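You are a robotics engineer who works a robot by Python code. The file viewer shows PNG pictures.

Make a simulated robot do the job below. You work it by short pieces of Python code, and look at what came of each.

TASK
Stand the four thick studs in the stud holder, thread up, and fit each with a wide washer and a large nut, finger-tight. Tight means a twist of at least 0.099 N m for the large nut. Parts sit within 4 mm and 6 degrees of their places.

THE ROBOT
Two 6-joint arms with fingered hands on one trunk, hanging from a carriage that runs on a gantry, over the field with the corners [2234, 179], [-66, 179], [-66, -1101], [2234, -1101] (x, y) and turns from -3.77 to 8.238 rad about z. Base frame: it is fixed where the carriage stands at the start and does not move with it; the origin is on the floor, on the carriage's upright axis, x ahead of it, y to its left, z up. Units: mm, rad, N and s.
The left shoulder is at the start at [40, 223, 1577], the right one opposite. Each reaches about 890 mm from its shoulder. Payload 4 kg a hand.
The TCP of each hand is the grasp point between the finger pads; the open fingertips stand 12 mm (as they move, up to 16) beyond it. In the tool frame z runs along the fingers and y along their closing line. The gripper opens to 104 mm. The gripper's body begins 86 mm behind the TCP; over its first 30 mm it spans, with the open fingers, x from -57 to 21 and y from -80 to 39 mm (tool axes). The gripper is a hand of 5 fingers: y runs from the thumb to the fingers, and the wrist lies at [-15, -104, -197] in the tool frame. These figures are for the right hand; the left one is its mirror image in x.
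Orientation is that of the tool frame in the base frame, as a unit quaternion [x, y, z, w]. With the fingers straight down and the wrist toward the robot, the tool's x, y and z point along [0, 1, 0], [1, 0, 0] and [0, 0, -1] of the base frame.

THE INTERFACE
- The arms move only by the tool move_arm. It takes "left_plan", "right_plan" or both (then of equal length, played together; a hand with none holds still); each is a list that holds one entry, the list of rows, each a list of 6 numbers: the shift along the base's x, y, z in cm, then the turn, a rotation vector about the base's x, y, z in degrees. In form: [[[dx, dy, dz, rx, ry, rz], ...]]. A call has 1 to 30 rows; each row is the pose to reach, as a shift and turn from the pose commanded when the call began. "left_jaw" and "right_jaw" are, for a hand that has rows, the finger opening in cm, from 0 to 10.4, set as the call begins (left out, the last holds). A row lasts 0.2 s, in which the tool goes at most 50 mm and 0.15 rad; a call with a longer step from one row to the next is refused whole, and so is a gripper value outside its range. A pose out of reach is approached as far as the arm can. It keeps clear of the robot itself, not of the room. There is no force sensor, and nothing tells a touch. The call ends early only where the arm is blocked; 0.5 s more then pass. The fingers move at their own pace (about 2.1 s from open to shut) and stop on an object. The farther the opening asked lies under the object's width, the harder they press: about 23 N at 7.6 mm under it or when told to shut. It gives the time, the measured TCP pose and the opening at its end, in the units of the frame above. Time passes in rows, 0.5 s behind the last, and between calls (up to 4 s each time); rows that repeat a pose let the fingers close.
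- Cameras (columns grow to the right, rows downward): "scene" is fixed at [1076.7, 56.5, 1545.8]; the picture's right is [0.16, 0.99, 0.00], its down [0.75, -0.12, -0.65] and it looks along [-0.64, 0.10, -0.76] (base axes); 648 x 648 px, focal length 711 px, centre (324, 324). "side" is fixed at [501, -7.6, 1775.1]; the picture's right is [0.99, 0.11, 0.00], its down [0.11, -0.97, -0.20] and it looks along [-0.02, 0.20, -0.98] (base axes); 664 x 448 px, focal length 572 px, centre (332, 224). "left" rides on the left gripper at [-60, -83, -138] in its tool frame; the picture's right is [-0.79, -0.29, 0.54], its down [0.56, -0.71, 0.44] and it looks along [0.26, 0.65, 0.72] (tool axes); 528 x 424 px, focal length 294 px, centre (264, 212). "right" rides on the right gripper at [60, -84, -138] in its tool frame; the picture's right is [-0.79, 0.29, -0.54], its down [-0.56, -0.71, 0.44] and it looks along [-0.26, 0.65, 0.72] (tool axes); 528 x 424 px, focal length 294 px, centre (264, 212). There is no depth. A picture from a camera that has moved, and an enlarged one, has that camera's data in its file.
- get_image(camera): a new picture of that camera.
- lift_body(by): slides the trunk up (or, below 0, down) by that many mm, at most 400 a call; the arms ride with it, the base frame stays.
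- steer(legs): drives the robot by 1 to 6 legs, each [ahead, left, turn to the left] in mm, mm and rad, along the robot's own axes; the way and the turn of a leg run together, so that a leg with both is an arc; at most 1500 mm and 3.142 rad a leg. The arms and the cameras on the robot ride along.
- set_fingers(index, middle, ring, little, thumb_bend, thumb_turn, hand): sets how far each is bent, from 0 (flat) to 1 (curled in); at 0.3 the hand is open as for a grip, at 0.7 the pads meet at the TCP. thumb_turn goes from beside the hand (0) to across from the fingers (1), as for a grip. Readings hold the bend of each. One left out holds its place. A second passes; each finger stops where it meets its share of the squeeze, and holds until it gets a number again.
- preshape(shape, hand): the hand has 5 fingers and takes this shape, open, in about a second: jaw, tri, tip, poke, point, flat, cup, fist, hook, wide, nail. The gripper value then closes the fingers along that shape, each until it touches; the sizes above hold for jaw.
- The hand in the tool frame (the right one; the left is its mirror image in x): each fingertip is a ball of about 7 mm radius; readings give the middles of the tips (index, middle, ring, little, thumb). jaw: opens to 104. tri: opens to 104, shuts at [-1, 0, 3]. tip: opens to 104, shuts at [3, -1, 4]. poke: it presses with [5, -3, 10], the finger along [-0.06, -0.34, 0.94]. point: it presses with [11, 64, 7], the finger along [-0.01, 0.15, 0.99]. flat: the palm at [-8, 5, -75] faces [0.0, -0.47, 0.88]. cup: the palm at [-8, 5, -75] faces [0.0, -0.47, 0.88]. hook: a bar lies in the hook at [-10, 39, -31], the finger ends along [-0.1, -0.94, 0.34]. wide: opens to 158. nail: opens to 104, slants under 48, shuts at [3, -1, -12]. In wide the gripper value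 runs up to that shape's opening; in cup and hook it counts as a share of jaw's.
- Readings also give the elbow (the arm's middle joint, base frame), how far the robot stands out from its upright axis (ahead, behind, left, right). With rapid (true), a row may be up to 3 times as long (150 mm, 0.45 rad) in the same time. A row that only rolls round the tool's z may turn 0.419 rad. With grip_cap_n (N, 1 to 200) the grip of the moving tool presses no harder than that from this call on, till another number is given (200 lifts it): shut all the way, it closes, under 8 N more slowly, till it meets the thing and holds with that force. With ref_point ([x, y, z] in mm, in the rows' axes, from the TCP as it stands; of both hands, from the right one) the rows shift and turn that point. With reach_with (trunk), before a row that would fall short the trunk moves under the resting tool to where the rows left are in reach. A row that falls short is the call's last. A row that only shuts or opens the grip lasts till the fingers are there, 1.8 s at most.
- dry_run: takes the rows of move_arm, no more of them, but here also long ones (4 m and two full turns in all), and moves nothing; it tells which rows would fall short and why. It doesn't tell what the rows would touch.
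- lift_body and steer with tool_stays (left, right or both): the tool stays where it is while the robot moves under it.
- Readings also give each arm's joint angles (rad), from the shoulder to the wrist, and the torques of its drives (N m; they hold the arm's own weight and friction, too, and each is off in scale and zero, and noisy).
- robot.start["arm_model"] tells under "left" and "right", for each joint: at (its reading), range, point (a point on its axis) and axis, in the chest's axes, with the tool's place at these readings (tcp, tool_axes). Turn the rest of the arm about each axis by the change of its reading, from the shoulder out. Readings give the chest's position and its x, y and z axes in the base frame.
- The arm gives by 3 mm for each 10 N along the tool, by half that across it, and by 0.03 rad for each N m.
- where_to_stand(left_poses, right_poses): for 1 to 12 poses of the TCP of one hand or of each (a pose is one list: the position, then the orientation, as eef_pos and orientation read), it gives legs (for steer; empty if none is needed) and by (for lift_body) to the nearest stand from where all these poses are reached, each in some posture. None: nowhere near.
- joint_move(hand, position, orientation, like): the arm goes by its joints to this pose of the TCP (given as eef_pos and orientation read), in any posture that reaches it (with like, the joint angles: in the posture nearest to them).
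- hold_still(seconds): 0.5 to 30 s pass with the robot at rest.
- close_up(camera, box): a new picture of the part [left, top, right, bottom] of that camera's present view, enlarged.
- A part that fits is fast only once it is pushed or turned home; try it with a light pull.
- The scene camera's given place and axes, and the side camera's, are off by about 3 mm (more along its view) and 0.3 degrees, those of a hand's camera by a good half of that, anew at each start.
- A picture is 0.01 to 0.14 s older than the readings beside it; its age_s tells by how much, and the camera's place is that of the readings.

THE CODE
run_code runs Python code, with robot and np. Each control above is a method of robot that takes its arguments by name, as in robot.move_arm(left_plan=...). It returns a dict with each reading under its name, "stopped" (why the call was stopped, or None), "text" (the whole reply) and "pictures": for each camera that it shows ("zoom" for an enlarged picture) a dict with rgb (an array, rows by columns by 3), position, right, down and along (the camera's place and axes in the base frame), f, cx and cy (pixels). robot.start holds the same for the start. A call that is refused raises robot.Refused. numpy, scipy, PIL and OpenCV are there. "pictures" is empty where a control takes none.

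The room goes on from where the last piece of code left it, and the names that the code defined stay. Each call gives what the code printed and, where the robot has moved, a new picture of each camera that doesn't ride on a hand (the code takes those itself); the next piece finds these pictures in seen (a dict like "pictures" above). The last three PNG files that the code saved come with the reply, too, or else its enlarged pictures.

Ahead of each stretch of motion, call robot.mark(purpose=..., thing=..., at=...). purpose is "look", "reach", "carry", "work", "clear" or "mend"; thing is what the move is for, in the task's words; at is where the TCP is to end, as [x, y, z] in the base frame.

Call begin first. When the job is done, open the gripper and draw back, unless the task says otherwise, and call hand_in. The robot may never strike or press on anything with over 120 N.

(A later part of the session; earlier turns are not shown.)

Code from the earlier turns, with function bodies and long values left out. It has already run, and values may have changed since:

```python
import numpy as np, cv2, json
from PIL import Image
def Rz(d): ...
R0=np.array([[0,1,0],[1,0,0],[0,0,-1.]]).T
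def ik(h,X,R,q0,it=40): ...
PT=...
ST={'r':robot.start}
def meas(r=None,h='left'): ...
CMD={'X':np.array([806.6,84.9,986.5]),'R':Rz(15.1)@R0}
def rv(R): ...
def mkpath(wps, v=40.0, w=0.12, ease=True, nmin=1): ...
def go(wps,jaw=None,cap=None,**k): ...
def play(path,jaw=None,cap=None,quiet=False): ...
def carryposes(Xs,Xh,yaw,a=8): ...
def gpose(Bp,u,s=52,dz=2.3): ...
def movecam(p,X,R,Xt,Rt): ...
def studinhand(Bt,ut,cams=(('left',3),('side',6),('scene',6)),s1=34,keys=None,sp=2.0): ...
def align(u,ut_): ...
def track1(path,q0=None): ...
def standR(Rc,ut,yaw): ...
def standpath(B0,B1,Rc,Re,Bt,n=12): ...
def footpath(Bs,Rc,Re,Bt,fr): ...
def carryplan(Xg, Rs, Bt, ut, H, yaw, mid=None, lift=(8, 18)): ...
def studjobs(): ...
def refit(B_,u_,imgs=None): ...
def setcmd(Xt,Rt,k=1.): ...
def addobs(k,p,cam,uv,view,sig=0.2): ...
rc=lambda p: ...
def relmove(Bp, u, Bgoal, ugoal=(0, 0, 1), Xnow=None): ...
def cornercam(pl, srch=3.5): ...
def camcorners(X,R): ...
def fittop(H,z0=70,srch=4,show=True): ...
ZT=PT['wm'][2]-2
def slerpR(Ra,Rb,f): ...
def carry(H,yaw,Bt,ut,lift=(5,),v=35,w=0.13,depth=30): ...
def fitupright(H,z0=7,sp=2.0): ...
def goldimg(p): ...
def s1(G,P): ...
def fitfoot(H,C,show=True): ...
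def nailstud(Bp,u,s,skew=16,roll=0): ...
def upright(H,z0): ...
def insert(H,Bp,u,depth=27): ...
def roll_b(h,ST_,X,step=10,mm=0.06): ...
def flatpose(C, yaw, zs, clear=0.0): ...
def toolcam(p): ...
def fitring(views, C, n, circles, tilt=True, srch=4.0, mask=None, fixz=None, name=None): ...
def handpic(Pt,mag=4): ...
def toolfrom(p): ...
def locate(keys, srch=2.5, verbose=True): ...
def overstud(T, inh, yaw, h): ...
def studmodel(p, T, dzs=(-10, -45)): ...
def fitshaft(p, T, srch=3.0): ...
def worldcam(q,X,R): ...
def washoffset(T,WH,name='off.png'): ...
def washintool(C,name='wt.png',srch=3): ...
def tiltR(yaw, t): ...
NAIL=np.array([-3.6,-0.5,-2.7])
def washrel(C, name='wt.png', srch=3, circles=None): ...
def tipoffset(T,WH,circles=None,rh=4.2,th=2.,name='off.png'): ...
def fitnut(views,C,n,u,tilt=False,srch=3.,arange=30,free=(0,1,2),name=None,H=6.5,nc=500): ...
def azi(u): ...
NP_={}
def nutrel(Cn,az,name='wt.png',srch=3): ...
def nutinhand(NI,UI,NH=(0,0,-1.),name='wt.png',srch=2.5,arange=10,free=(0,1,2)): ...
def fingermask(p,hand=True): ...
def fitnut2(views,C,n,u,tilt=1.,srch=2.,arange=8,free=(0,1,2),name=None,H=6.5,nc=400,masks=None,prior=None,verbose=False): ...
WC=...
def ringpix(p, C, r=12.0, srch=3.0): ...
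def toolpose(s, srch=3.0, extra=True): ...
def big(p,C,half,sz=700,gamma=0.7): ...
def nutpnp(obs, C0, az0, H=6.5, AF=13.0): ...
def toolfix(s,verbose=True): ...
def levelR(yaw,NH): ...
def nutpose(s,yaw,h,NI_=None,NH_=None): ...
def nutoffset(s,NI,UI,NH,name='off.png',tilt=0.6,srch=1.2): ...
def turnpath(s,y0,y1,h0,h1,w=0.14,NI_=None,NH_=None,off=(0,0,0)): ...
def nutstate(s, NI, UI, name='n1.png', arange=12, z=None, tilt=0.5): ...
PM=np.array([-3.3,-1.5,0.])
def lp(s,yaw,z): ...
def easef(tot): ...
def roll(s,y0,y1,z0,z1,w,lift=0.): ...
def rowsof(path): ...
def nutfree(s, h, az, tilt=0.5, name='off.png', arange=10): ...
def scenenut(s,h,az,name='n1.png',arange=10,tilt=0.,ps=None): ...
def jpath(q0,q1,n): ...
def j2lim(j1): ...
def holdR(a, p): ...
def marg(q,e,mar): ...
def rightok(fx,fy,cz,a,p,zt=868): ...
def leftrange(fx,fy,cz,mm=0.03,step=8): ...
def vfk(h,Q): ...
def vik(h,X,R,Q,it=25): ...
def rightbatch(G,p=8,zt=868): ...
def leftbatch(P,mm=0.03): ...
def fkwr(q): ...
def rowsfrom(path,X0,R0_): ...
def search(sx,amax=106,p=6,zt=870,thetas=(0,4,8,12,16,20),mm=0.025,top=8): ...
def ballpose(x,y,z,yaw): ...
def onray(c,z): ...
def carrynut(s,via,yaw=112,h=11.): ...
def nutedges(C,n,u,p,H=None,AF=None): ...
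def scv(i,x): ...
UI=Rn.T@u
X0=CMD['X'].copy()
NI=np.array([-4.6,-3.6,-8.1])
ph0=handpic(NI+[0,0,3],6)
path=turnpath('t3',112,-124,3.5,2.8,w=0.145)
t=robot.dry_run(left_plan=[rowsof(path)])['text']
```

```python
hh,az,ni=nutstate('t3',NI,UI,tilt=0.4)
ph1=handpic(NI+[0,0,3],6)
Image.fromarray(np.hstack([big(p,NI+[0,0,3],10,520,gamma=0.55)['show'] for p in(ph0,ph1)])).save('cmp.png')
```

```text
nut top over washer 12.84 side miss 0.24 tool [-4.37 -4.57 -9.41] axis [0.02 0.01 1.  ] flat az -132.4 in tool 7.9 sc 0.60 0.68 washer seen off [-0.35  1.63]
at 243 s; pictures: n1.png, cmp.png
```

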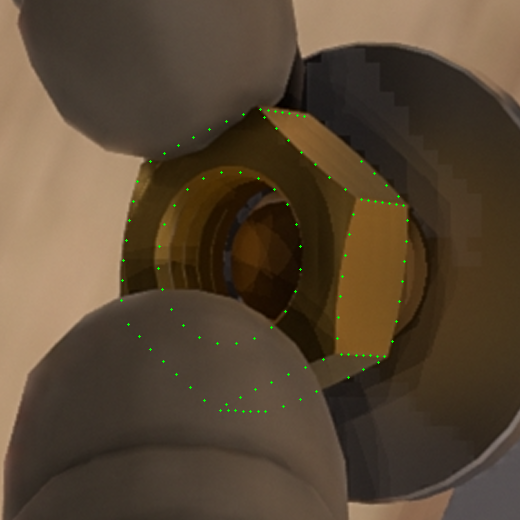

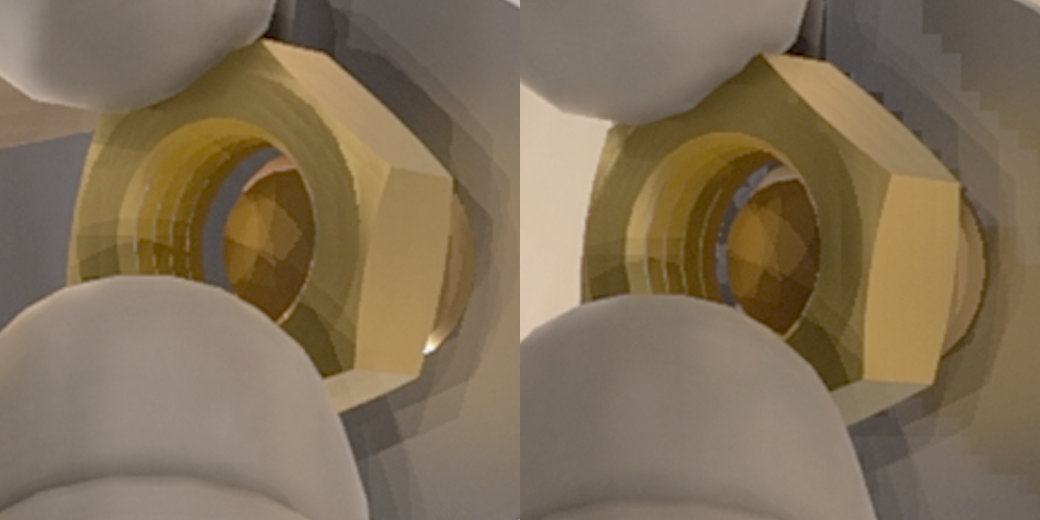

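```python
X0=CMD['X']+[0,0,1.0];Rc=CMD['R'].copy()
Bn=NP_['B'][0];azB=NP_['B'][1];Xg,Rg=flatpose(Bn,azB+15,ZT)
robot.mark(purpose='clear',thing='large nut',at=[float(a) for a in X0+[0,0,24]])
r=play([(X0,Rc)]*4,jaw=24)
path=mkpath([(X0+[0,0,25],Rc),((725,35,928),Rz(-50)@R0),(Xg+[-10,0,85],Rz(8)@R0),(Xg+[0,0,38],Rz(24)@R0),(Xg+[0,0,18],Rg)],v=42,w=0.145)
t=robot.dry_run(left_plan=[rowsof(path+[(Xg-[0,0,3],Rg)])])['text'];print(len(path),track1(path)[0],t[:200])
print(min(np.linalg.norm((X+R@np.array(q,float))[:2]-PT['t4'][:2])+1000*((X+R@np.array(q,float))[2]>912) for X,R in path for q in((0,-45,-10),(0,-20,-4),(-8,20,-4),(-10,40,-12),(0,-60,-40))))
robot.mark(purpose='reach',thing='large nut',at=[float(a) for a in Xg])
if t.startswith('every row'): r=play(path)
```

```text
t 244.1 pos [644.4  -8.3 900.5] err [ 1.41 -0.98 -0.96] rot err [-0.31, 0.04, 0.06] w 24.9 J [-0.061, 0.471, 0.0, 1.806, 0.929, -1.84, -1.991] chest z 1431.3
20 0.1423890699489414 every row is in reach
left fingertips at the last pose, as now bent (base frame): [[810.0, 54.0, 806.0], [782.0, 60.0, 843.0], [772.0, 73.0, 850.0], [762.0, 86.0, 856.0], [772.0, 43.0, 807.0]]
47.03755045274181
t 248.6 pos [790.6  52.5 816.4] err [ 0.29 -0.59  1.58] rot err [-0.22, -0.14, 0.18] w 24.9 J [0.068, 0.22, 0.0, 1.239, -0.122, -0.738, 0.592] chest z 1431.4
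at 249 s; pictures: scene, side
```

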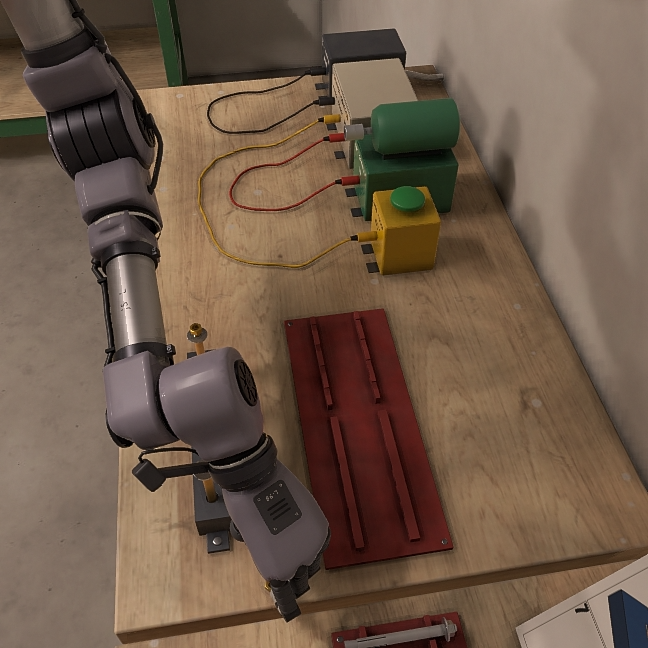

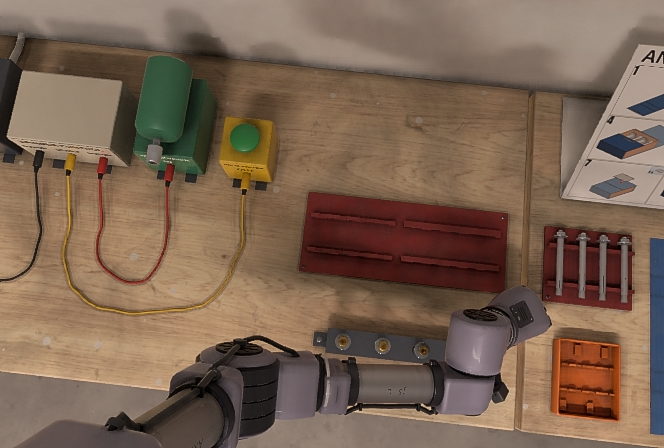

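```python
dn,X,R=nutrel(Bn,azB)
scenenut('t3',12.8,107,tilt=0.,name='n0.png');scenenut('t2',12.8,107,tilt=0.,name=None);scenenut('t1',12.8,95,tilt=0.,name=None)
```

```text
nut minus nails [  0.02   1.53 -13.36] tool [-2.16  0.24 10.65] az 11.5 sc 0.59 arm err [ 0.26 -1.09  1.64]
scene: height 12.80 miss 0.00 axis [0. 0. 1.] az 107.0 sc 0.00 0.03 washer off [-3.21 -0.33]
scene: height 12.80 miss 0.00 axis [0. 0. 1.] az 107.0 sc 0.00 0.06 washer off [-0.68 -2.27]
scene: height 13.04 miss 0.31 axis [0. 0. 1.] az 95.3 sc 0.65 0.63 washer off [-0.01  0.69]
at 249 s; pictures: wt.png, n0.png
```

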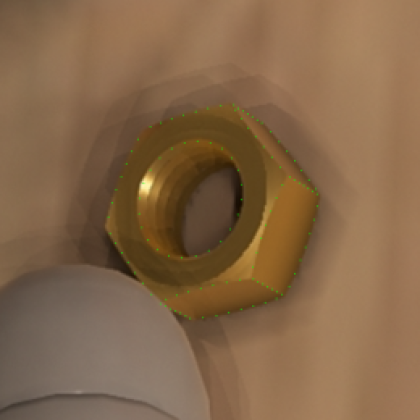

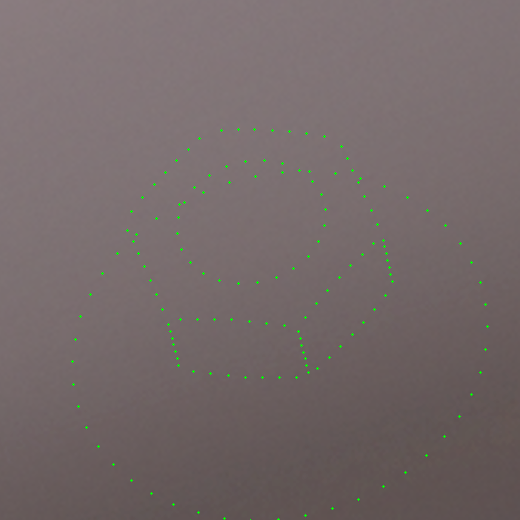

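```python
X0=CMD['X'].copy()
r=go([(X0+[-0.1,1.0,-11],Rg),(X0+[-0.1,1.0,-20.8],Rg)],v=8)
dn,X,R=nutrel(Bn,azB);print(onray(R.T@(dn+R@NAIL),-10.7))
```

```text
t 249.7 pos [789.5  54.  795.5] err [-0.71 -0.09  1.48] rot err [-0.32, -0.08, 0.18] w 24.9 J [0.094, 0.213, 0.0, 1.136, -0.14, -0.663, 0.604] chest z 1431.3
nut minus nails [ 0.6  -0.35  7.29] tool [-4.23 -0.16 -9.98] az 11.5 sc 0.58 arm err [-1.25 -1.15  1.79]
[ -4.55  -0.62 -10.7 ]
at 250 s; pictures: scene, side, wt.png
```

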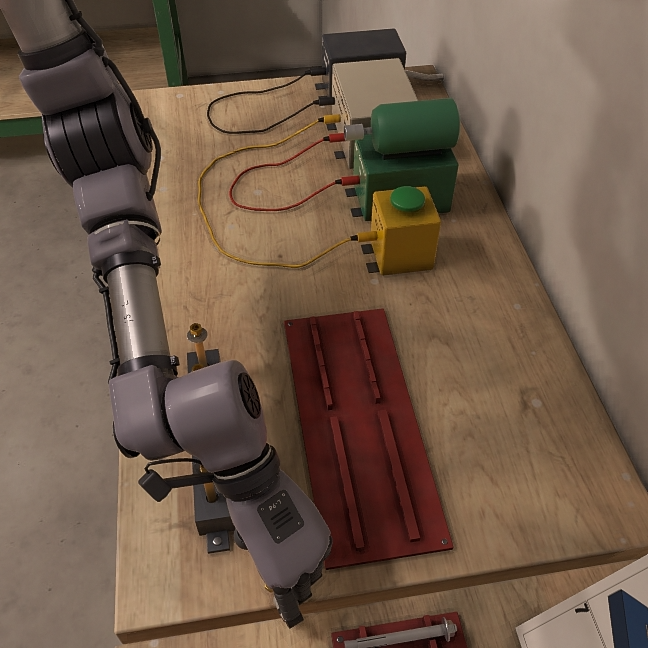

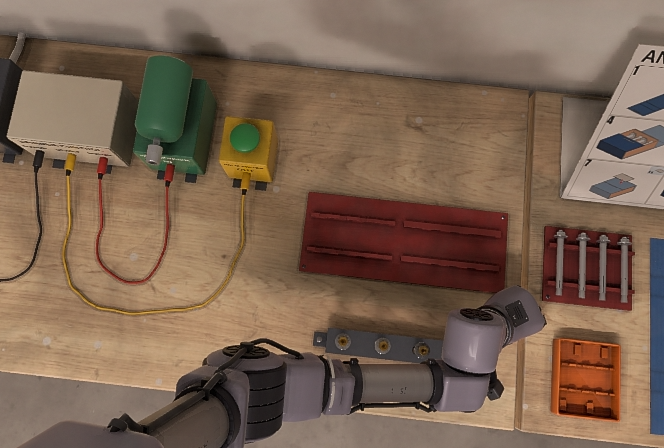

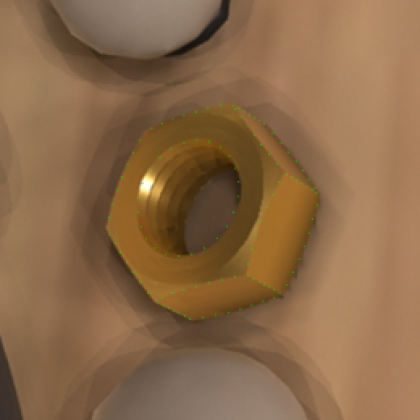

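```python
r=play([(CMD['X']+[0.3,-0.6,0],Rg)]*4,jaw=0,cap=5)
robot.mark(purpose='carry',thing='large nut',at=[float(a) for a in PT['t4']+[-4,0,-3]])
r=play([(CMD['X']+[0,0,8],CMD['R']),(CMD['X']+[0,0,16],CMD['R'])])
ph=handpic([-4,-2,-8],6)
c,nn,uu,sc,_=fitnut2([ph],[-3.8,-3,-9.5],[0.03,-0.1,-1],Rz(13)@np.array([0,1.,0]),tilt=1.2,free=(0,1),name='n1.png',verbose=True)
```

```text
t 251.5 pos [789.7  54.2 795.9] err [-0.81  0.71  1.88] rot err [-0.32, -0.08, 0.18] w 7.9 J [0.094, 0.213, 0.0, 1.138, -0.141, -0.663, 0.604] chest z 1431.4
t 252.4 pos [789.6  53.8 811.1] err [-0.91  0.31  1.08] rot err [-0.16, -0.04, 0.18] w 7.6 J [0.075, 0.222, 0.0, 1.213, -0.122, -0.719, 0.592] chest z 1431.3
0.391 [-3.84, -2.23, -9.5] [0.045, 0.059, -0.997] 107.5
0.391 [-3.84, -2.25, -9.5] [0.045, 0.052, -0.998] 107.6
0.391 [-3.83, -2.22, -9.5] [0.045, 0.06, -0.997] 107.5
0.391 [-3.84, -2.22, -9.5] [0.044, 0.055, -0.997] 107.6
0.318 [-3.97, -2.55, -9.5] [0.112, 0.244, -0.963] 106.9
0.316 [-4.12, -1.93, -9.5] [-0.013, 0.128, -0.992] 105.2
at 252 s; pictures: scene, side, n1.png
```

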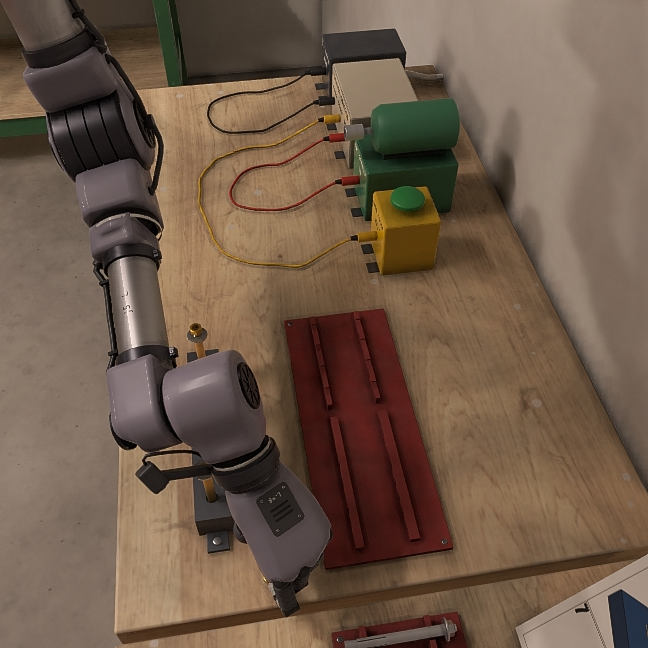

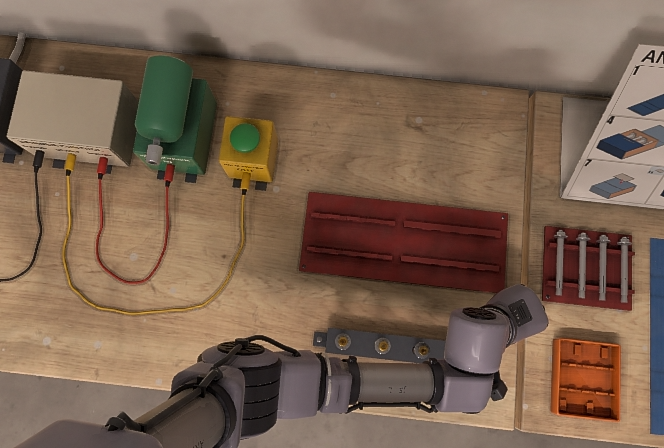

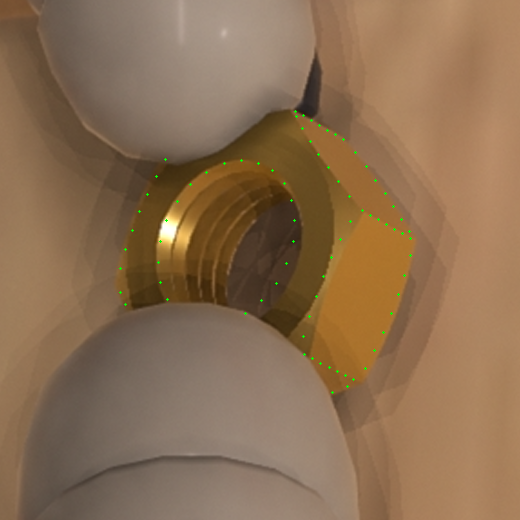

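```python
NI=np.array([-4.2,-2.9,-7.7]);NH=np.array([0.075,-0.19,-0.979]);NH/=np.linalg.norm(NH);UI=Rz(11)@np.array([0,1.,0])
r=carrynut('t4',[((783,52,868),36,0.15),((740,25,925),75,0.6)],h=11.)
```

```text
12 0.10950900965651345 every row is in reach
left fingertips at the last pose, as now bent (base frame): [[698.0, 9.0, 919.0], [686.0, 1.0, 966.0], [671.0, -5.0, 975.0], [658.0, -13.0, 981.0], [700.0, -14.0, 924.0]]
t 255.2 pos [694.1  -3.  908.5] err [-0.52  0.39 -0.67] rot err [0.16, -0.26, 0.29] w 5.3 J [0.099, 0.066, 0.0, 1.583, -0.354, -1.895, 1.841] chest z 1431.3
at 255 s; pictures: scene, side
```

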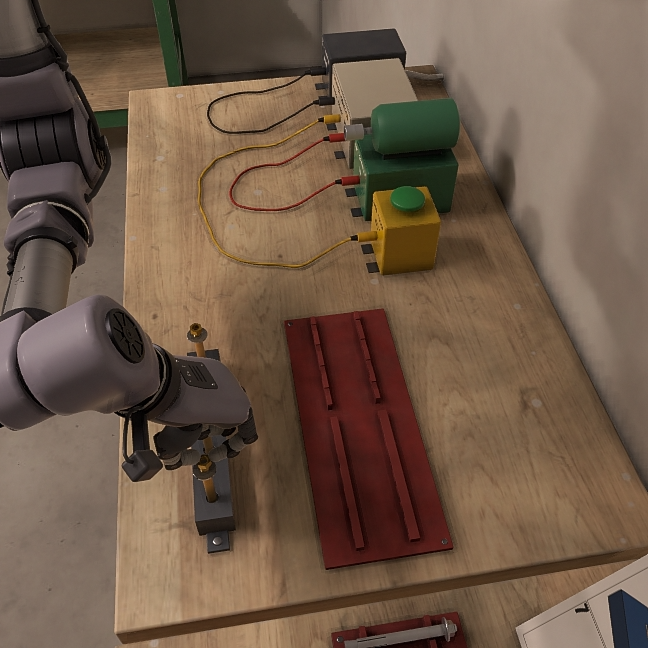

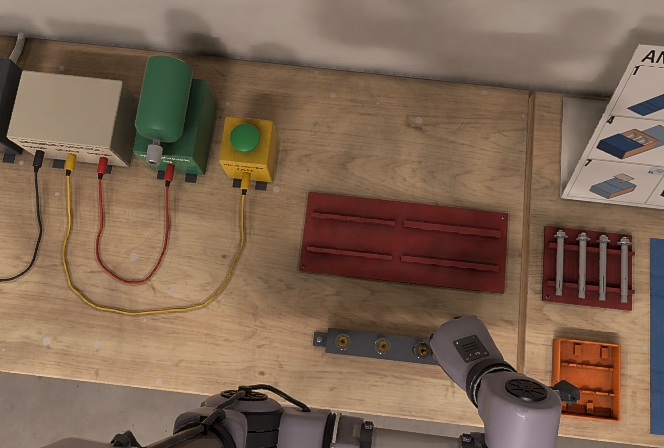

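```python
W,n,u,Xn,Rn=nutoffset('t4',NI,UI,NH,tilt=1.0)
```

```text
tool [694.22  -1.08 908.21] picture [694.55  -1.07 908.04] reading [694.1  -3.  908.5] cost 0.1 [('t4', 0.71)]
hand [ 0.41  1.34 10.07] [-0.04 -0.07  1.  ] 100.4 0.55 | scene [ 0.03  1.42 10.07] [-0.09 -0.13  0.99] 96.8 0.62 | both [0.09 1.4  9.84] [0.16, 0.16] tool [-4.36 -3.88 -7.29]
at 255 s; pictures: off.png
```

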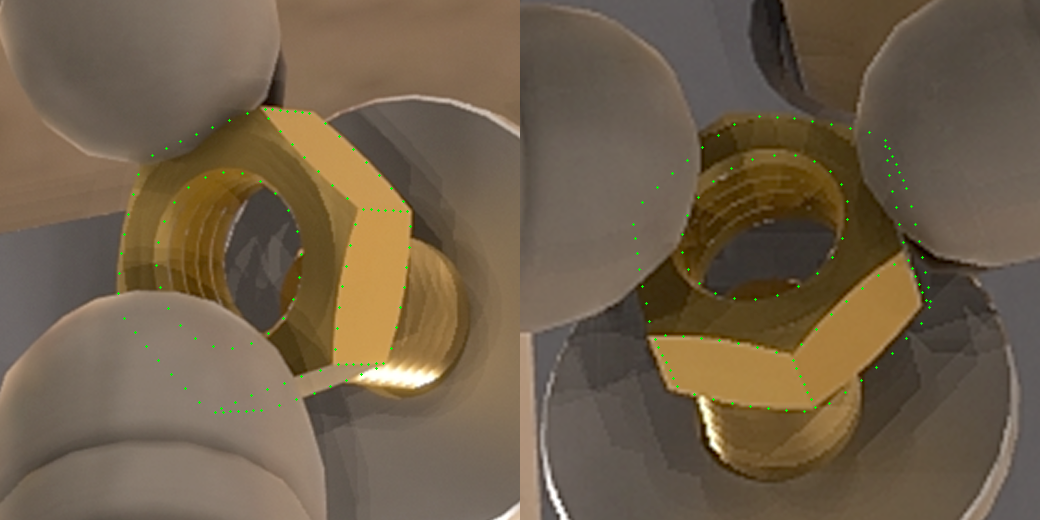

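```python
NI=onray(Rn.T@(W-Xn),-7.3);NH=Rn.T@np.array([-0.035,-0.07,1.]);NH/=np.linalg.norm(NH);UI=Rn.T@u;print(NI,NH)
Xh,Rh=nutpose('t4',110,8.6)
path=mkpath([(Xh+[0.0,-1.3,0],Rh)],v=4,w=0.05,nmin=2);t=robot.dry_run(left_plan=[rowsof(path)])['text'];print(t[:100])
if t.startswith('every row'): r=play(path)
```

```text
[-4.37 -3.88 -7.3 ] [ 0.13 -0.24 -0.96]
every row is in reach
left fingertips at the last pose, as now bent (base frame): [[698.0, 8.0, 915.
t 256.0 pos [693.3  -4.2 906.2] err [-0.57 -0.14 -0.94] rot err [-0.04, -0.28, 0.03] w 5.3 J [0.112, 0.096, 0.0, 1.583, -0.265, -1.922, 1.792] chest z 1431.3
at 256 s; pictures: scene, side
```

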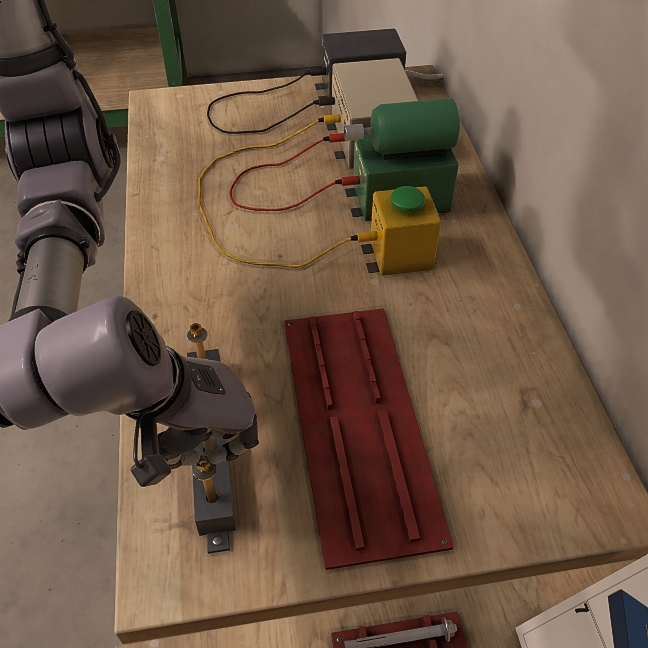

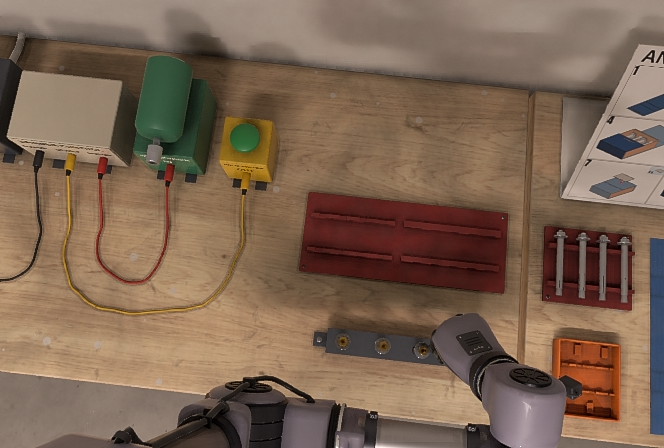

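```python
W,n,u,Xn,Rn=nutoffset('t4',NI,UI,NH,tilt=0.4)
```

```text
tool [693.62  -2.7  905.94] picture [693.14  -1.9  906.3 ] reading [693.3  -4.2 906.2] cost 0.5 [('t4', 0.7)]
hand [-0.04 -0.02  7.44] [-0.03  0.01  1.  ] 98.4 0.54 | scene [-0.58 -0.22  7.44] [-0.01 -0.    1.  ] 97.0 0.52 | both [ 0.15 -0.11  8.21] [0.24, 0.24] tool [-4.64 -4.39 -8.  ]
at 256 s; pictures: off.png
```

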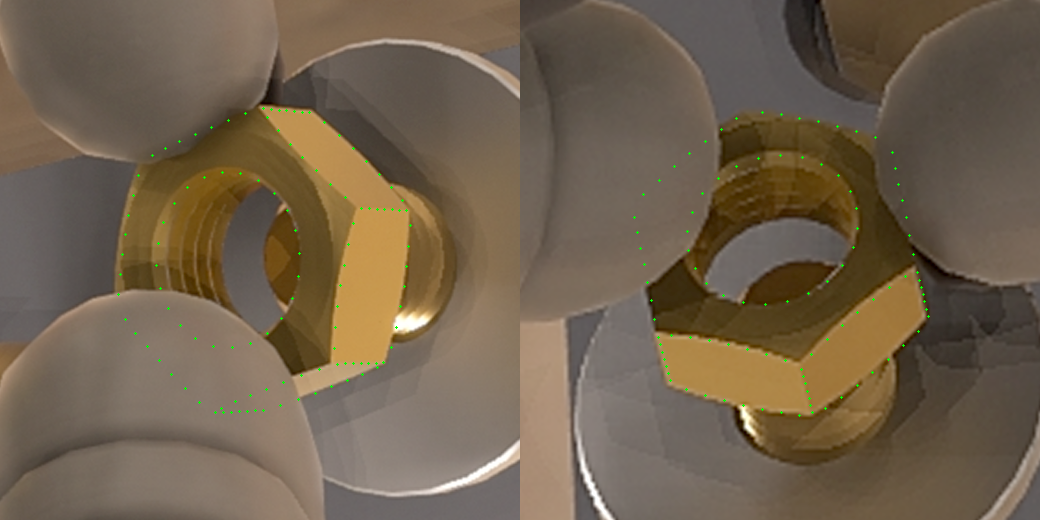

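```python
X0=CMD['X'].copy()
r=play([(X0+[-0.2,0.1,dz],CMD['R']) for dz in(-1.8,-3.5,-4.9)])
```

```text
t 256.9 pos [693.5  -2.3 904.5] err [-0.17  1.66  2.26] rot err [0.11, -0.48, 0.05] w 5.9 J [0.112, 0.096, 0.0, 1.567, -0.265, -1.906, 1.798] chest z 1431.4
at 257 s; pictures: scene, side
```

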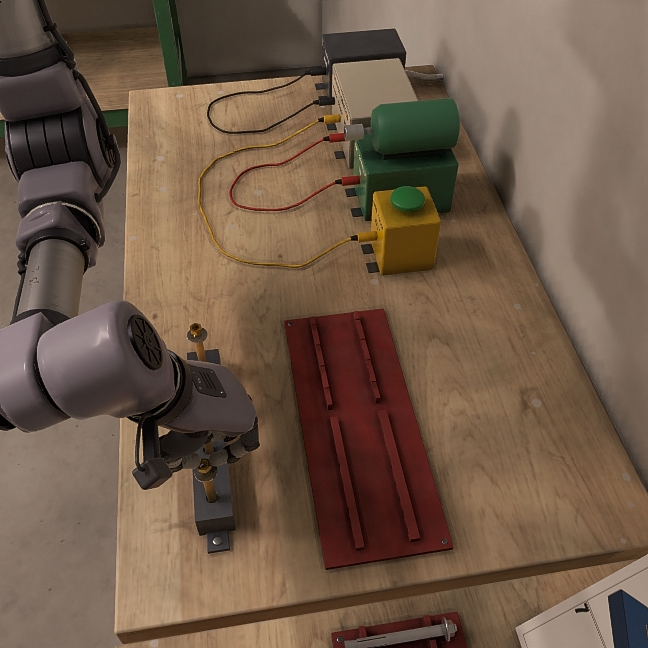

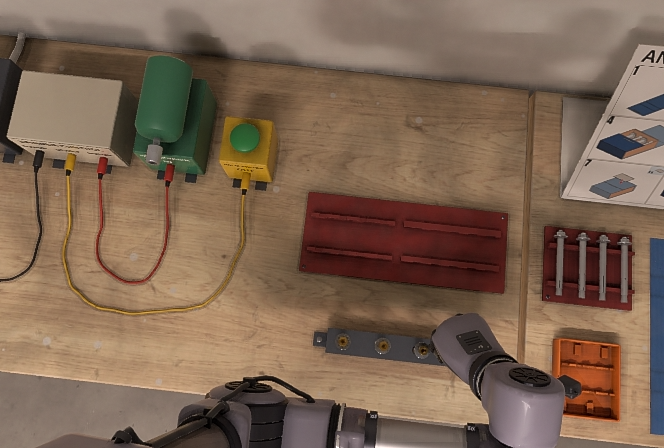

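```python
hs,azs=scenenut('t4',13.2,98,tilt=0.,name='n0.png')
hh,az,ni=nutstate('t4',NI,UI,tilt=0.4)
```

```text
scene: height 13.79 miss 0.07 axis [0. 0. 1.] az 99.3 sc 0.52 0.74 washer off [1.89 1.  ]
nut top over washer 13.79 side miss 0.17 tool [-4.87 -3.72 -6.87] axis [-0.01  0.    1.  ] flat az 100.0 in tool 9.5 sc 0.58 0.74 washer seen off [0.73 1.49]
at 257 s; pictures: n0.png, n1.png
```

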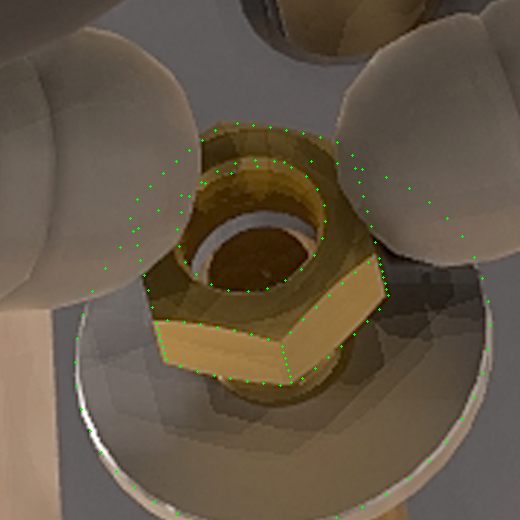

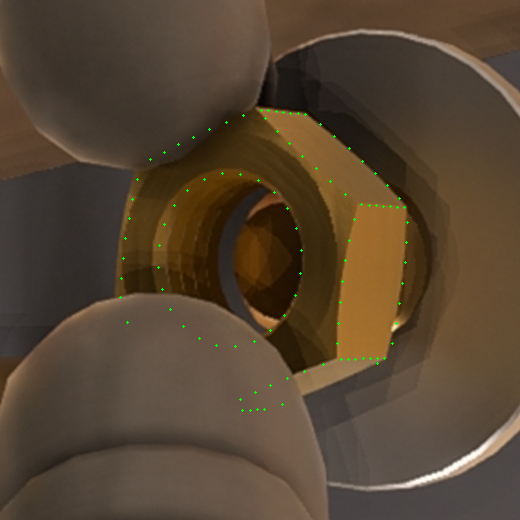

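```python
NI=np.array([-4.9,-3.8,-7.1]);ph0=handpic(NI+[0,0,3],6)
path=turnpath('t4',110,-124,3.7,3.0,w=0.145)
t=robot.dry_run(left_plan=[rowsof(path)])['text'];print(t[:200],len(path),path[0][0]-CMD['X'])
robot.mark(purpose='work',thing='large nut',at=[float(a) for a in path[-1][0]])
if t.startswith('every row'): r=play(path)
```

```text
every row is in reach
left fingertips at the last pose, as now bent (base frame): [[691.0, -12.0, 910.0], [700.0, -19.0, 959.0], [713.0, -28.0, 968.0], [726.0, -35.0, 975.0], [707.0, 2.0, 917.0]] 30 [-0.25  1.48  0.27]
t 263.2 pos [703.7  -8.1 902.8] err [ 0.44 -0.23  0.98] rot err [0.12, -0.07, 0.07] w 5.1 J [0.101, 0.38, 0.0, 1.656, 0.803, -1.852, -2.079] chest z 1431.4
at 263 s; pictures: scene, side, 1295_zoom.png
```

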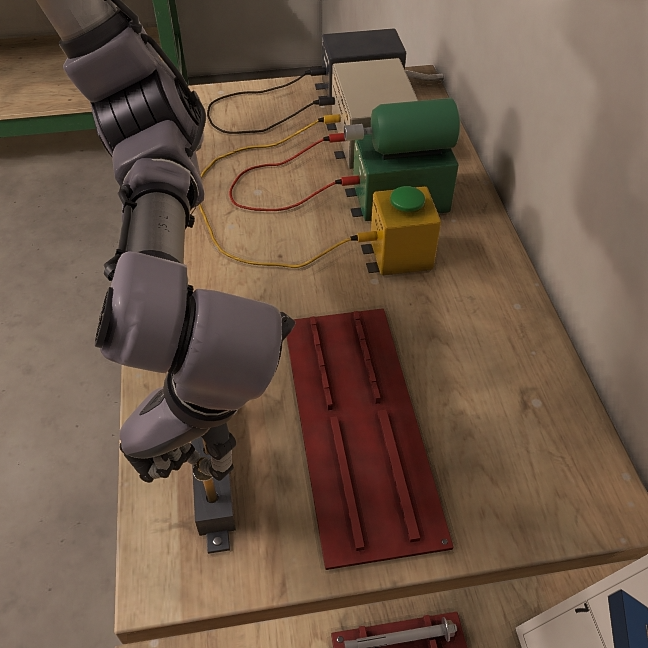

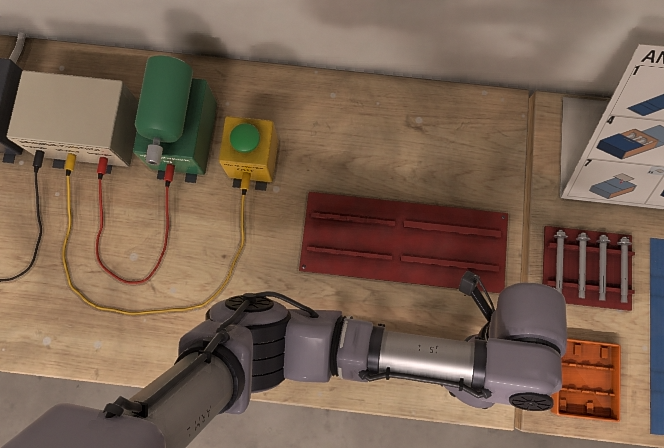

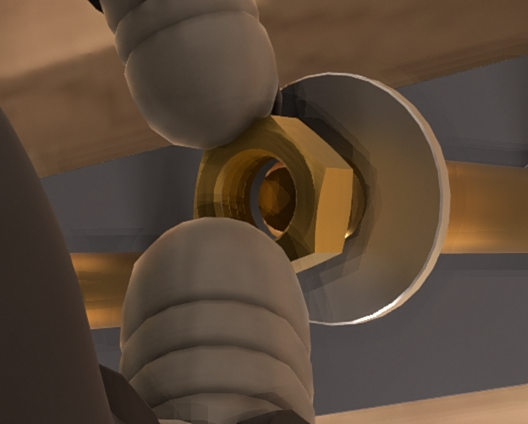

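```python
hh,az,ni=nutstate('t4',NI,UI,tilt=0.4)
ph1=handpic(NI+[0,0,3],6)
Image.fromarray(np.hstack([big(p,NI+[0,0,3],10,520,gamma=0.55)['show'] for p in(ph0,ph1)])).save('cmp.png')
```

```text
nut top over washer 11.83 side miss 0.16 tool [-4.44 -3.48 -6.94] axis [-0.   -0.01  1.  ] flat az -132.5 in tool 8.0 sc 0.62 0.67 washer seen off [-0.66 -0.67]
at 263 s; pictures: n1.png, cmp.png
```

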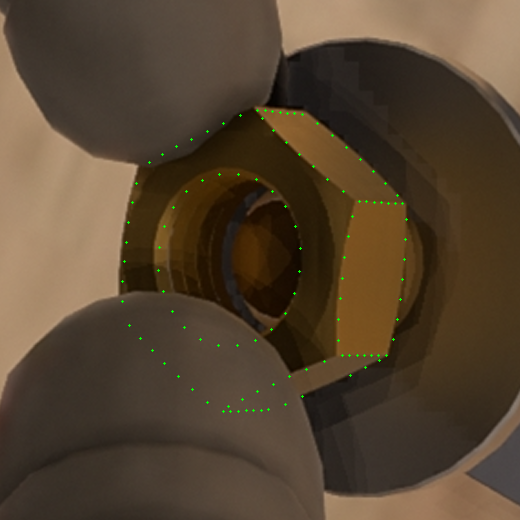

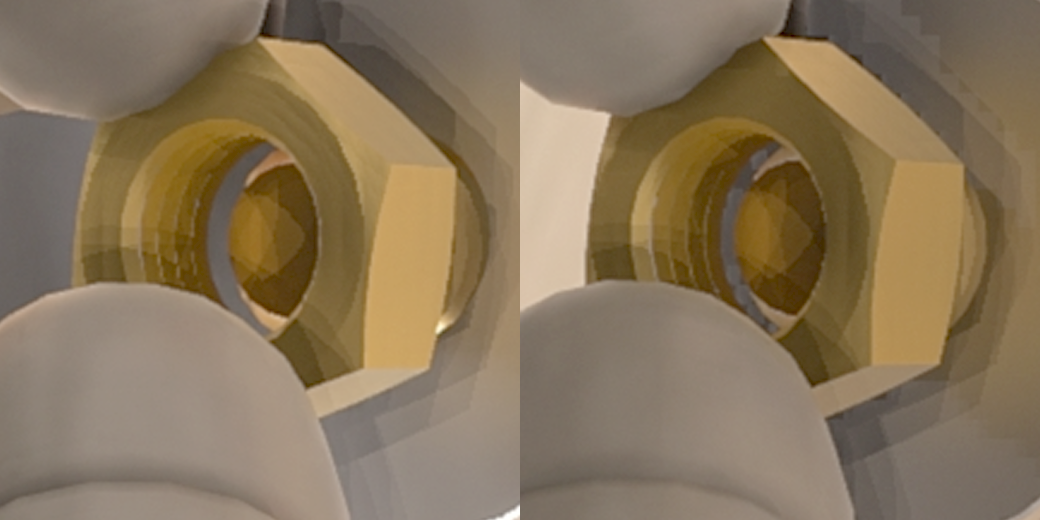

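```python
PR=np.array([-1.,0,-2.]);ZH=872
def standscore(P):
    # rows: chest z, ahead, left, heading, approach azimuth, pitch, first yaw of the left hand (own axes)
    n=len(P);R=np.array([holdR(a-th,p) for th,a,p in P[:,3:6]]);X=np.c_[P[:,1],P[:,2],ZH-P[:,0]]-R@PR
    Q,m=vik('right',X,R,np.tile([0.6,-0.25,0,0.8,1.3,-1.,-0.2],(n,1)),20);mr=np.where(m<-0.5,-1,np.minimum(Q[:,1]-j2lim(Q[:,0]),(Q[:,3]-0.3)*0.25))
    Ql=np.tile([0.3,0.1,0,1.4,0.9,-1.2,-1.2],(n,1));ml=np.full(n,9.);ends=[]
    for k,d in enumerate((60,30,0,30,60,90,120)):
        R=np.array([Rz(y-d)@R0 for y in P[:,6]]);Ql,m=vik('left',np.c_[P[:,1],P[:,2],896-P[:,0]]-R@PM,R,Ql,15 if k==0 else 8);ml=np.minimum(ml,m)
        if d in(0,120): ends.append(Ql.copy())
    return np.minimum(mr,ml),Q,ends
rng=np.random.default_rng(0);lo=np.array([1200,520,120,0,98,3,-40.]);hi=np.array([1400,700,220,22,106,10,30.])
P=rng.uniform(lo,hi,(6000,7))
for it in range(7):
    P=np.clip(P,lo,hi);P=P[519.2-(P[:,1]*np.cos(np.radians(P[:,3]))-P[:,2]*np.sin(np.radians(P[:,3])))>=-58]
    s,Q,ends=standscore(P);o=np.argsort(-s)[:25];print(it,round(s[o[0]],3),P[o[0]],Q[o[0]],ends[0][o[0]],ends[1][o[0]])
    best=P[o];P=np.vstack([best,np.repeat(best,80,0)+rng.normal(0,1,(2000,7))*(hi-lo)*0.06*0.75**it])
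```

```text
0 0.021 [1380.11  535.74  169.21    7.64  101.42    7.42  -25.87] [ 0.59 -0.27  0.    0.39  1.78 -0.79 -0.79] [ 0.21 -0.15  0.    1.64  0.13 -1.27 -0.47] [ 0.93 -0.11  0.    0.48  0.35 -1.9  -2.41]
1 0.026 [1370.65  531.03  137.68    7.53  106.      4.58  -40.  ] [ 0.53 -0.22  0.    0.53  1.68 -0.92 -0.62] [ 0.25 -0.18  0.    1.63  0.23 -1.38 -0.68] [ 0.99 -0.2   0.    0.36  0.22 -1.91 -2.58]
2 0.038 [1337.94  560.17  167.08    3.78  105.13    8.05  -23.14] [ 0.64 -0.28  0.    0.5   1.53 -0.87 -0.52] [ 0.3  -0.17  0.    1.64  0.08 -1.35 -0.4 ] [ 1.05 -0.1   0.    0.38  0.39 -1.9  -2.36]
3 0.041 [1369.25  532.69  146.08    7.95  105.68    4.61  -38.61] [ 0.54 -0.24  0.    0.51  1.69 -0.89 -0.64] [ 0.25 -0.16  0.    1.64  0.24 -1.38 -0.66] [ 0.98 -0.18  0.    0.39  0.24 -1.92 -2.57]
4 0.044 [1366.87  534.8   147.16    6.66  105.54    5.25  -38.09] [ 0.57 -0.24  0.    0.49  1.67 -0.9  -0.64] [ 0.26 -0.16  0.    1.64  0.23 -1.38 -0.65] [ 0.99 -0.18  0.    0.37  0.24 -1.92 -2.57]
5 0.044 [1366.87  534.8   147.16    6.66  105.54    5.25  -38.09] [ 0.57 -0.24  0.    0.49  1.67 -0.9  -0.64] [ 0.26 -0.16  0.    1.64  0.23 -1.38 -0.65] [ 0.99 -0.18  0.    0.37  0.24 -1.92 -2.57]
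6 0.044 [1372.92  531.32  146.1     8.52  105.67    4.72  -38.86] [ 0.55 -0.23  0.    0.48  1.72 -0.89 -0.68] [ 0.25 -0.16  0.    1.63  0.24 -1.37 -0.67] [ 0.98 -0.18  0.    0.37  0.23 -1.91 -2.58]
at 263 s; pictures: none, as the robot has not moved
```

```python
lo=np.array([1280,520,120,0,100,4,-35.]);hi=np.array([1400,575,220,0,105,9,-10.]);P=rng.uniform(lo,hi,(2500,7))
for it in range(5):
    P=np.clip(P,lo,hi);s,Q,ends=standscore(P);o=np.argsort(-s)[:20];best=P[o];P=np.vstack([best,np.repeat(best,50,0)+rng.normal(0,1,(1000,7))*(hi-lo)*0.06*0.75**it])
print(round(s[o[0]],3),best[0],Q[o[0]],ends[0][o[0]],ends[1][o[0]]);SB=best[0].copy();qHold=Q[o[0]].copy()
RH_=holdR(SB[4],SB[5])
CMDR=dict(X=meas(h='right')[0],R=meas(h='right')[1])
qR=np.array(ST['r']['right_joint angles'])
Xso=np.array([SB[1],SB[2],ZH-SB[0]])-RH_@(PR+[0,0,60]);qso,e,mar=ik('right',Xso,RH_,qHold);print(qso,e,mar)
f=easef(16);qs=[qR+(qso-qR)*a+np.array([0,0.10*np.sin(np.pi*a**0.7),0,0,0,0,0]) for a in f]
x0,r0=fkwr(qR);pathR=[]
for a,q in zip(f,qs):
    x,r_=fkwr(q);pathR.append((x+(1-a)*(CMDR['X']-x0),r_))
print(np.round([x for x,_ in pathR]).tolist())
def steps(path,X0,R0_):
    P=[(X0,R0_)]+path;return max(np.linalg.norm(b[0]-a[0]) for a,b in zip(P,P[1:])),max(np.linalg.norm(rv(b[1]@a[1].T)) for a,b in zip(P,P[1:]))
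print(steps(pathR,CMDR['X'],CMDR['R']))
print(robot.dry_run(right_plan=[rowsfrom(pathR,CMDR['X'],CMDR['R'])])['text'][:400])
```

```text
0.047 [1343.66  552.1   160.41    0.    102.53    7.76  -29.44] [ 0.63 -0.26  0.    0.5   1.54 -0.9  -0.53] [ 0.29 -0.16  0.    1.65  0.15 -1.37 -0.5 ] [ 1.04 -0.13  0.    0.38  0.33 -1.92 -2.44]
[ 0.54 -0.19  0.    0.73  1.47 -0.99 -0.36] 0.0027507891920847787 [1.69 0.21 0.69 1.4  1.02 2.64]
[[911.0, -520.0, 859.0], [907.0, -525.0, 848.0], [902.0, -522.0, 840.0], [897.0, -514.0, 834.0], [893.0, -501.0, 830.0], [889.0, -485.0, 828.0], [885.0, -466.0, 830.0], [882.0, -445.0, 834.0], [879.0, -422.0, 840.0], [877.0, -398.0, 850.0], [875.0, -374.0, 862.0], [873.0, -350.0, 877.0], [872.0, -327.0, 895.0], [871.0, -306.0, 914.0], [871.0, -286.0, 936.0], [872.0, -269.0, 959.0], [872.0, -262.0, 969.0]]
(np.float64(29.01690572944974), np.float64(0.10477042388978534))
every row is in reach
right fingertips at the last pose, as now bent (base frame): [[928.0, -245.0, 980.0], [930.0, -247.0, 959.0], [931.0, -253.0, 939.0], [932.0, -275.0, 917.0], [815.0, -273.0, 969.0]]
at 263 s; pictures: scene, side
```

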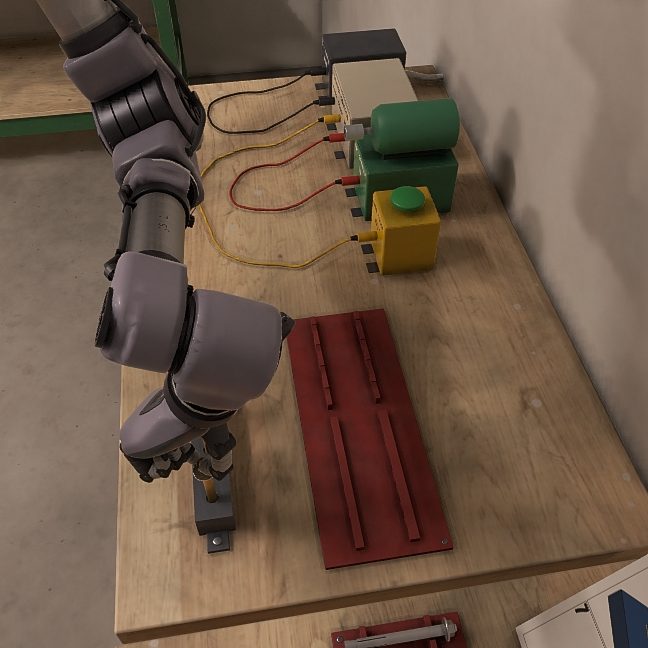

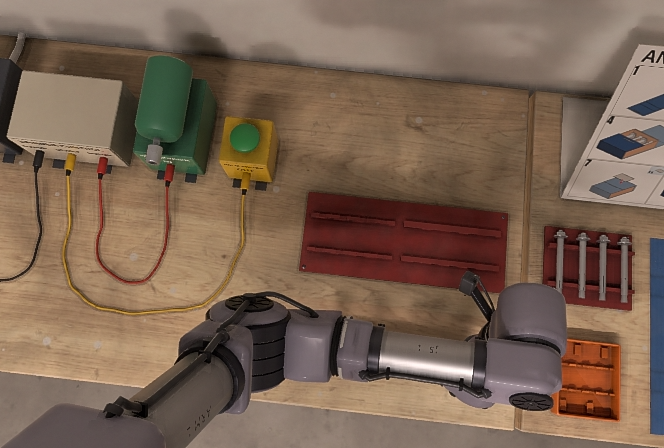

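```python
def play2(pl=None,pr=None,jl=None,jr=None,cap=None,dryrun=False):
    kw={}
    if pl is not None: kw['left_plan']=[rowsof(pl)]
    if pr is not None: kw['right_plan']=[rowsfrom(pr,CMDR['X'],CMDR['R'])]
    if dryrun: t=robot.dry_run(**kw)['text'];print('DRY',t.split('\n')[0][:400]);return t.startswith('every row')
    if jl is not None: kw['left_jaw']=jl/10
    if jr is not None: kw['right_jaw']=jr/10
    if cap is not None: kw['grip_cap_n']=cap
    r=robot.move_arm(**kw);ST['r']=r
    short=[l for l in r['text'].split('\n') if 'out of reach' in l or 'short' in l or 'blocked' in l]
    if r['stopped'] or short:
        if pl is not None: CMD['X'],CMD['R']=meas(r)
        if pr is not None: CMDR['X'],CMDR['R']=meas(r,'right')
        print(r['text']);raise RuntimeError(str(r['stopped'])+str(short))
    if pl is not None: CMD['X'],CMD['R']=pl[-1][0].copy(),pl[-1][1].copy()
    if pr is not None: CMDR['X'],CMDR['R']=pr[-1][0].copy(),pr[-1][1].copy()
    rep(r);return r
def rep(r):
    ST['r']=r
    for h,C in(('left',CMD),('right',CMDR)):
        X,R=meas(r,h);print('t',r['t'],h,X,'err',X-C['X'],'rot',np.degrees(rv(R@C['R'].T)),'w',r[h+'_gripper_width'],'J',r[h+'_joint angles'])
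f=easef(13);Xe=fkwr(qso)[0];pathR=[]
for a in f:
    q=qR+(qso-qR)*a+np.array([0,0.10*np.sin(np.pi*a**0.7),0,0,0,0,0]);x,r_=fkwr(q);x=x+(1-a)*(CMDR['X']-x0);x[2]=CMDR['X'][2]+(Xe[2]-CMDR['X'][2])*a**1.5;pathR.append((x,r_))
pathR[-1]=(Xe,RH_)
X0=CMD['X']+[0,0,1.0];Rc=CMD['R'].copy();Rl=Rz(-75)@R0;Xl=np.array([WC['t4'][0]+18,WC['t4'][1],0])-Rl@[-5,-1,0];Xl[2]=935
pl=[(X0,Rc)]*4+[(X0+[0,0,7],Rc),(X0+[0,0,18],Rc)]
for a in np.linspace(0,1,9)[1:]: pl.append(((X0+[0,0,18])*(1-a)+a*Xl+[0,0,6*np.sin(np.pi*a)],slerpR(Rc,Rl,a)))
print(len(pl),len(pathR),steps(pl,CMD['X'],CMD['R']),steps(pathR,CMDR['X'],CMDR['R']))
if play2(pl,pathR,dryrun=True):
    robot.mark(purpose='reach',thing='thick stud',at=[float(a) for a in np.array([699.4,-3,ZH])-RH_@PR])
    r=robot.preshape(shape='tri',hand='right');print(r['right_fingertips'],r['right_bend'])
    r=play2(pl,pathR,jl=24,jr=32);print(r['right_fingertips'],r['right_bend'])
```

```text
14 14 (np.float64(11.0), np.float64(0.11195322198563912)) (np.float64(31.221240458057355), np.float64(0.12892077932904805))
DRY every row is in reach
[[11.1, 57.3, 3.0], [-10.7, 58.6, 3.8], [-25.9, -8.7, -50.5], [-42.5, -10.4, -56.3], [-0.6, -59.9, 2.8]] [0.3, 0.3, 0.92, 0.93, 0.3, 0.98]
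t 267.5 left [722.3  -4.8 934.2] err [-0.19 -2.03 -0.8 ] rot [-0.13  0.1   0.17] w 25.0 J [0.061, 0.6, 0.0, 1.662, 1.218, -1.497, -1.237]
t 267.5 right [ 872.6 -263.4  968.3] err [ 0.36 -0.94 -1.07] rot [ 0.25 -0.46 -0.12] w 31.9 J [0.548, -0.185, 0.0, 0.712, 1.48, -0.983, -0.377]
[[6.8, 22.8, 3.6], [-10.4, 22.7, 4.1], [-26.2, -6.6, -55.9], [-42.6, -10.8, -62.0], [0.2, -24.5, 2.6]] [0.58, 0.58, 0.95, 0.96, 0.56, 1.0]
at 268 s; pictures: scene, side
```

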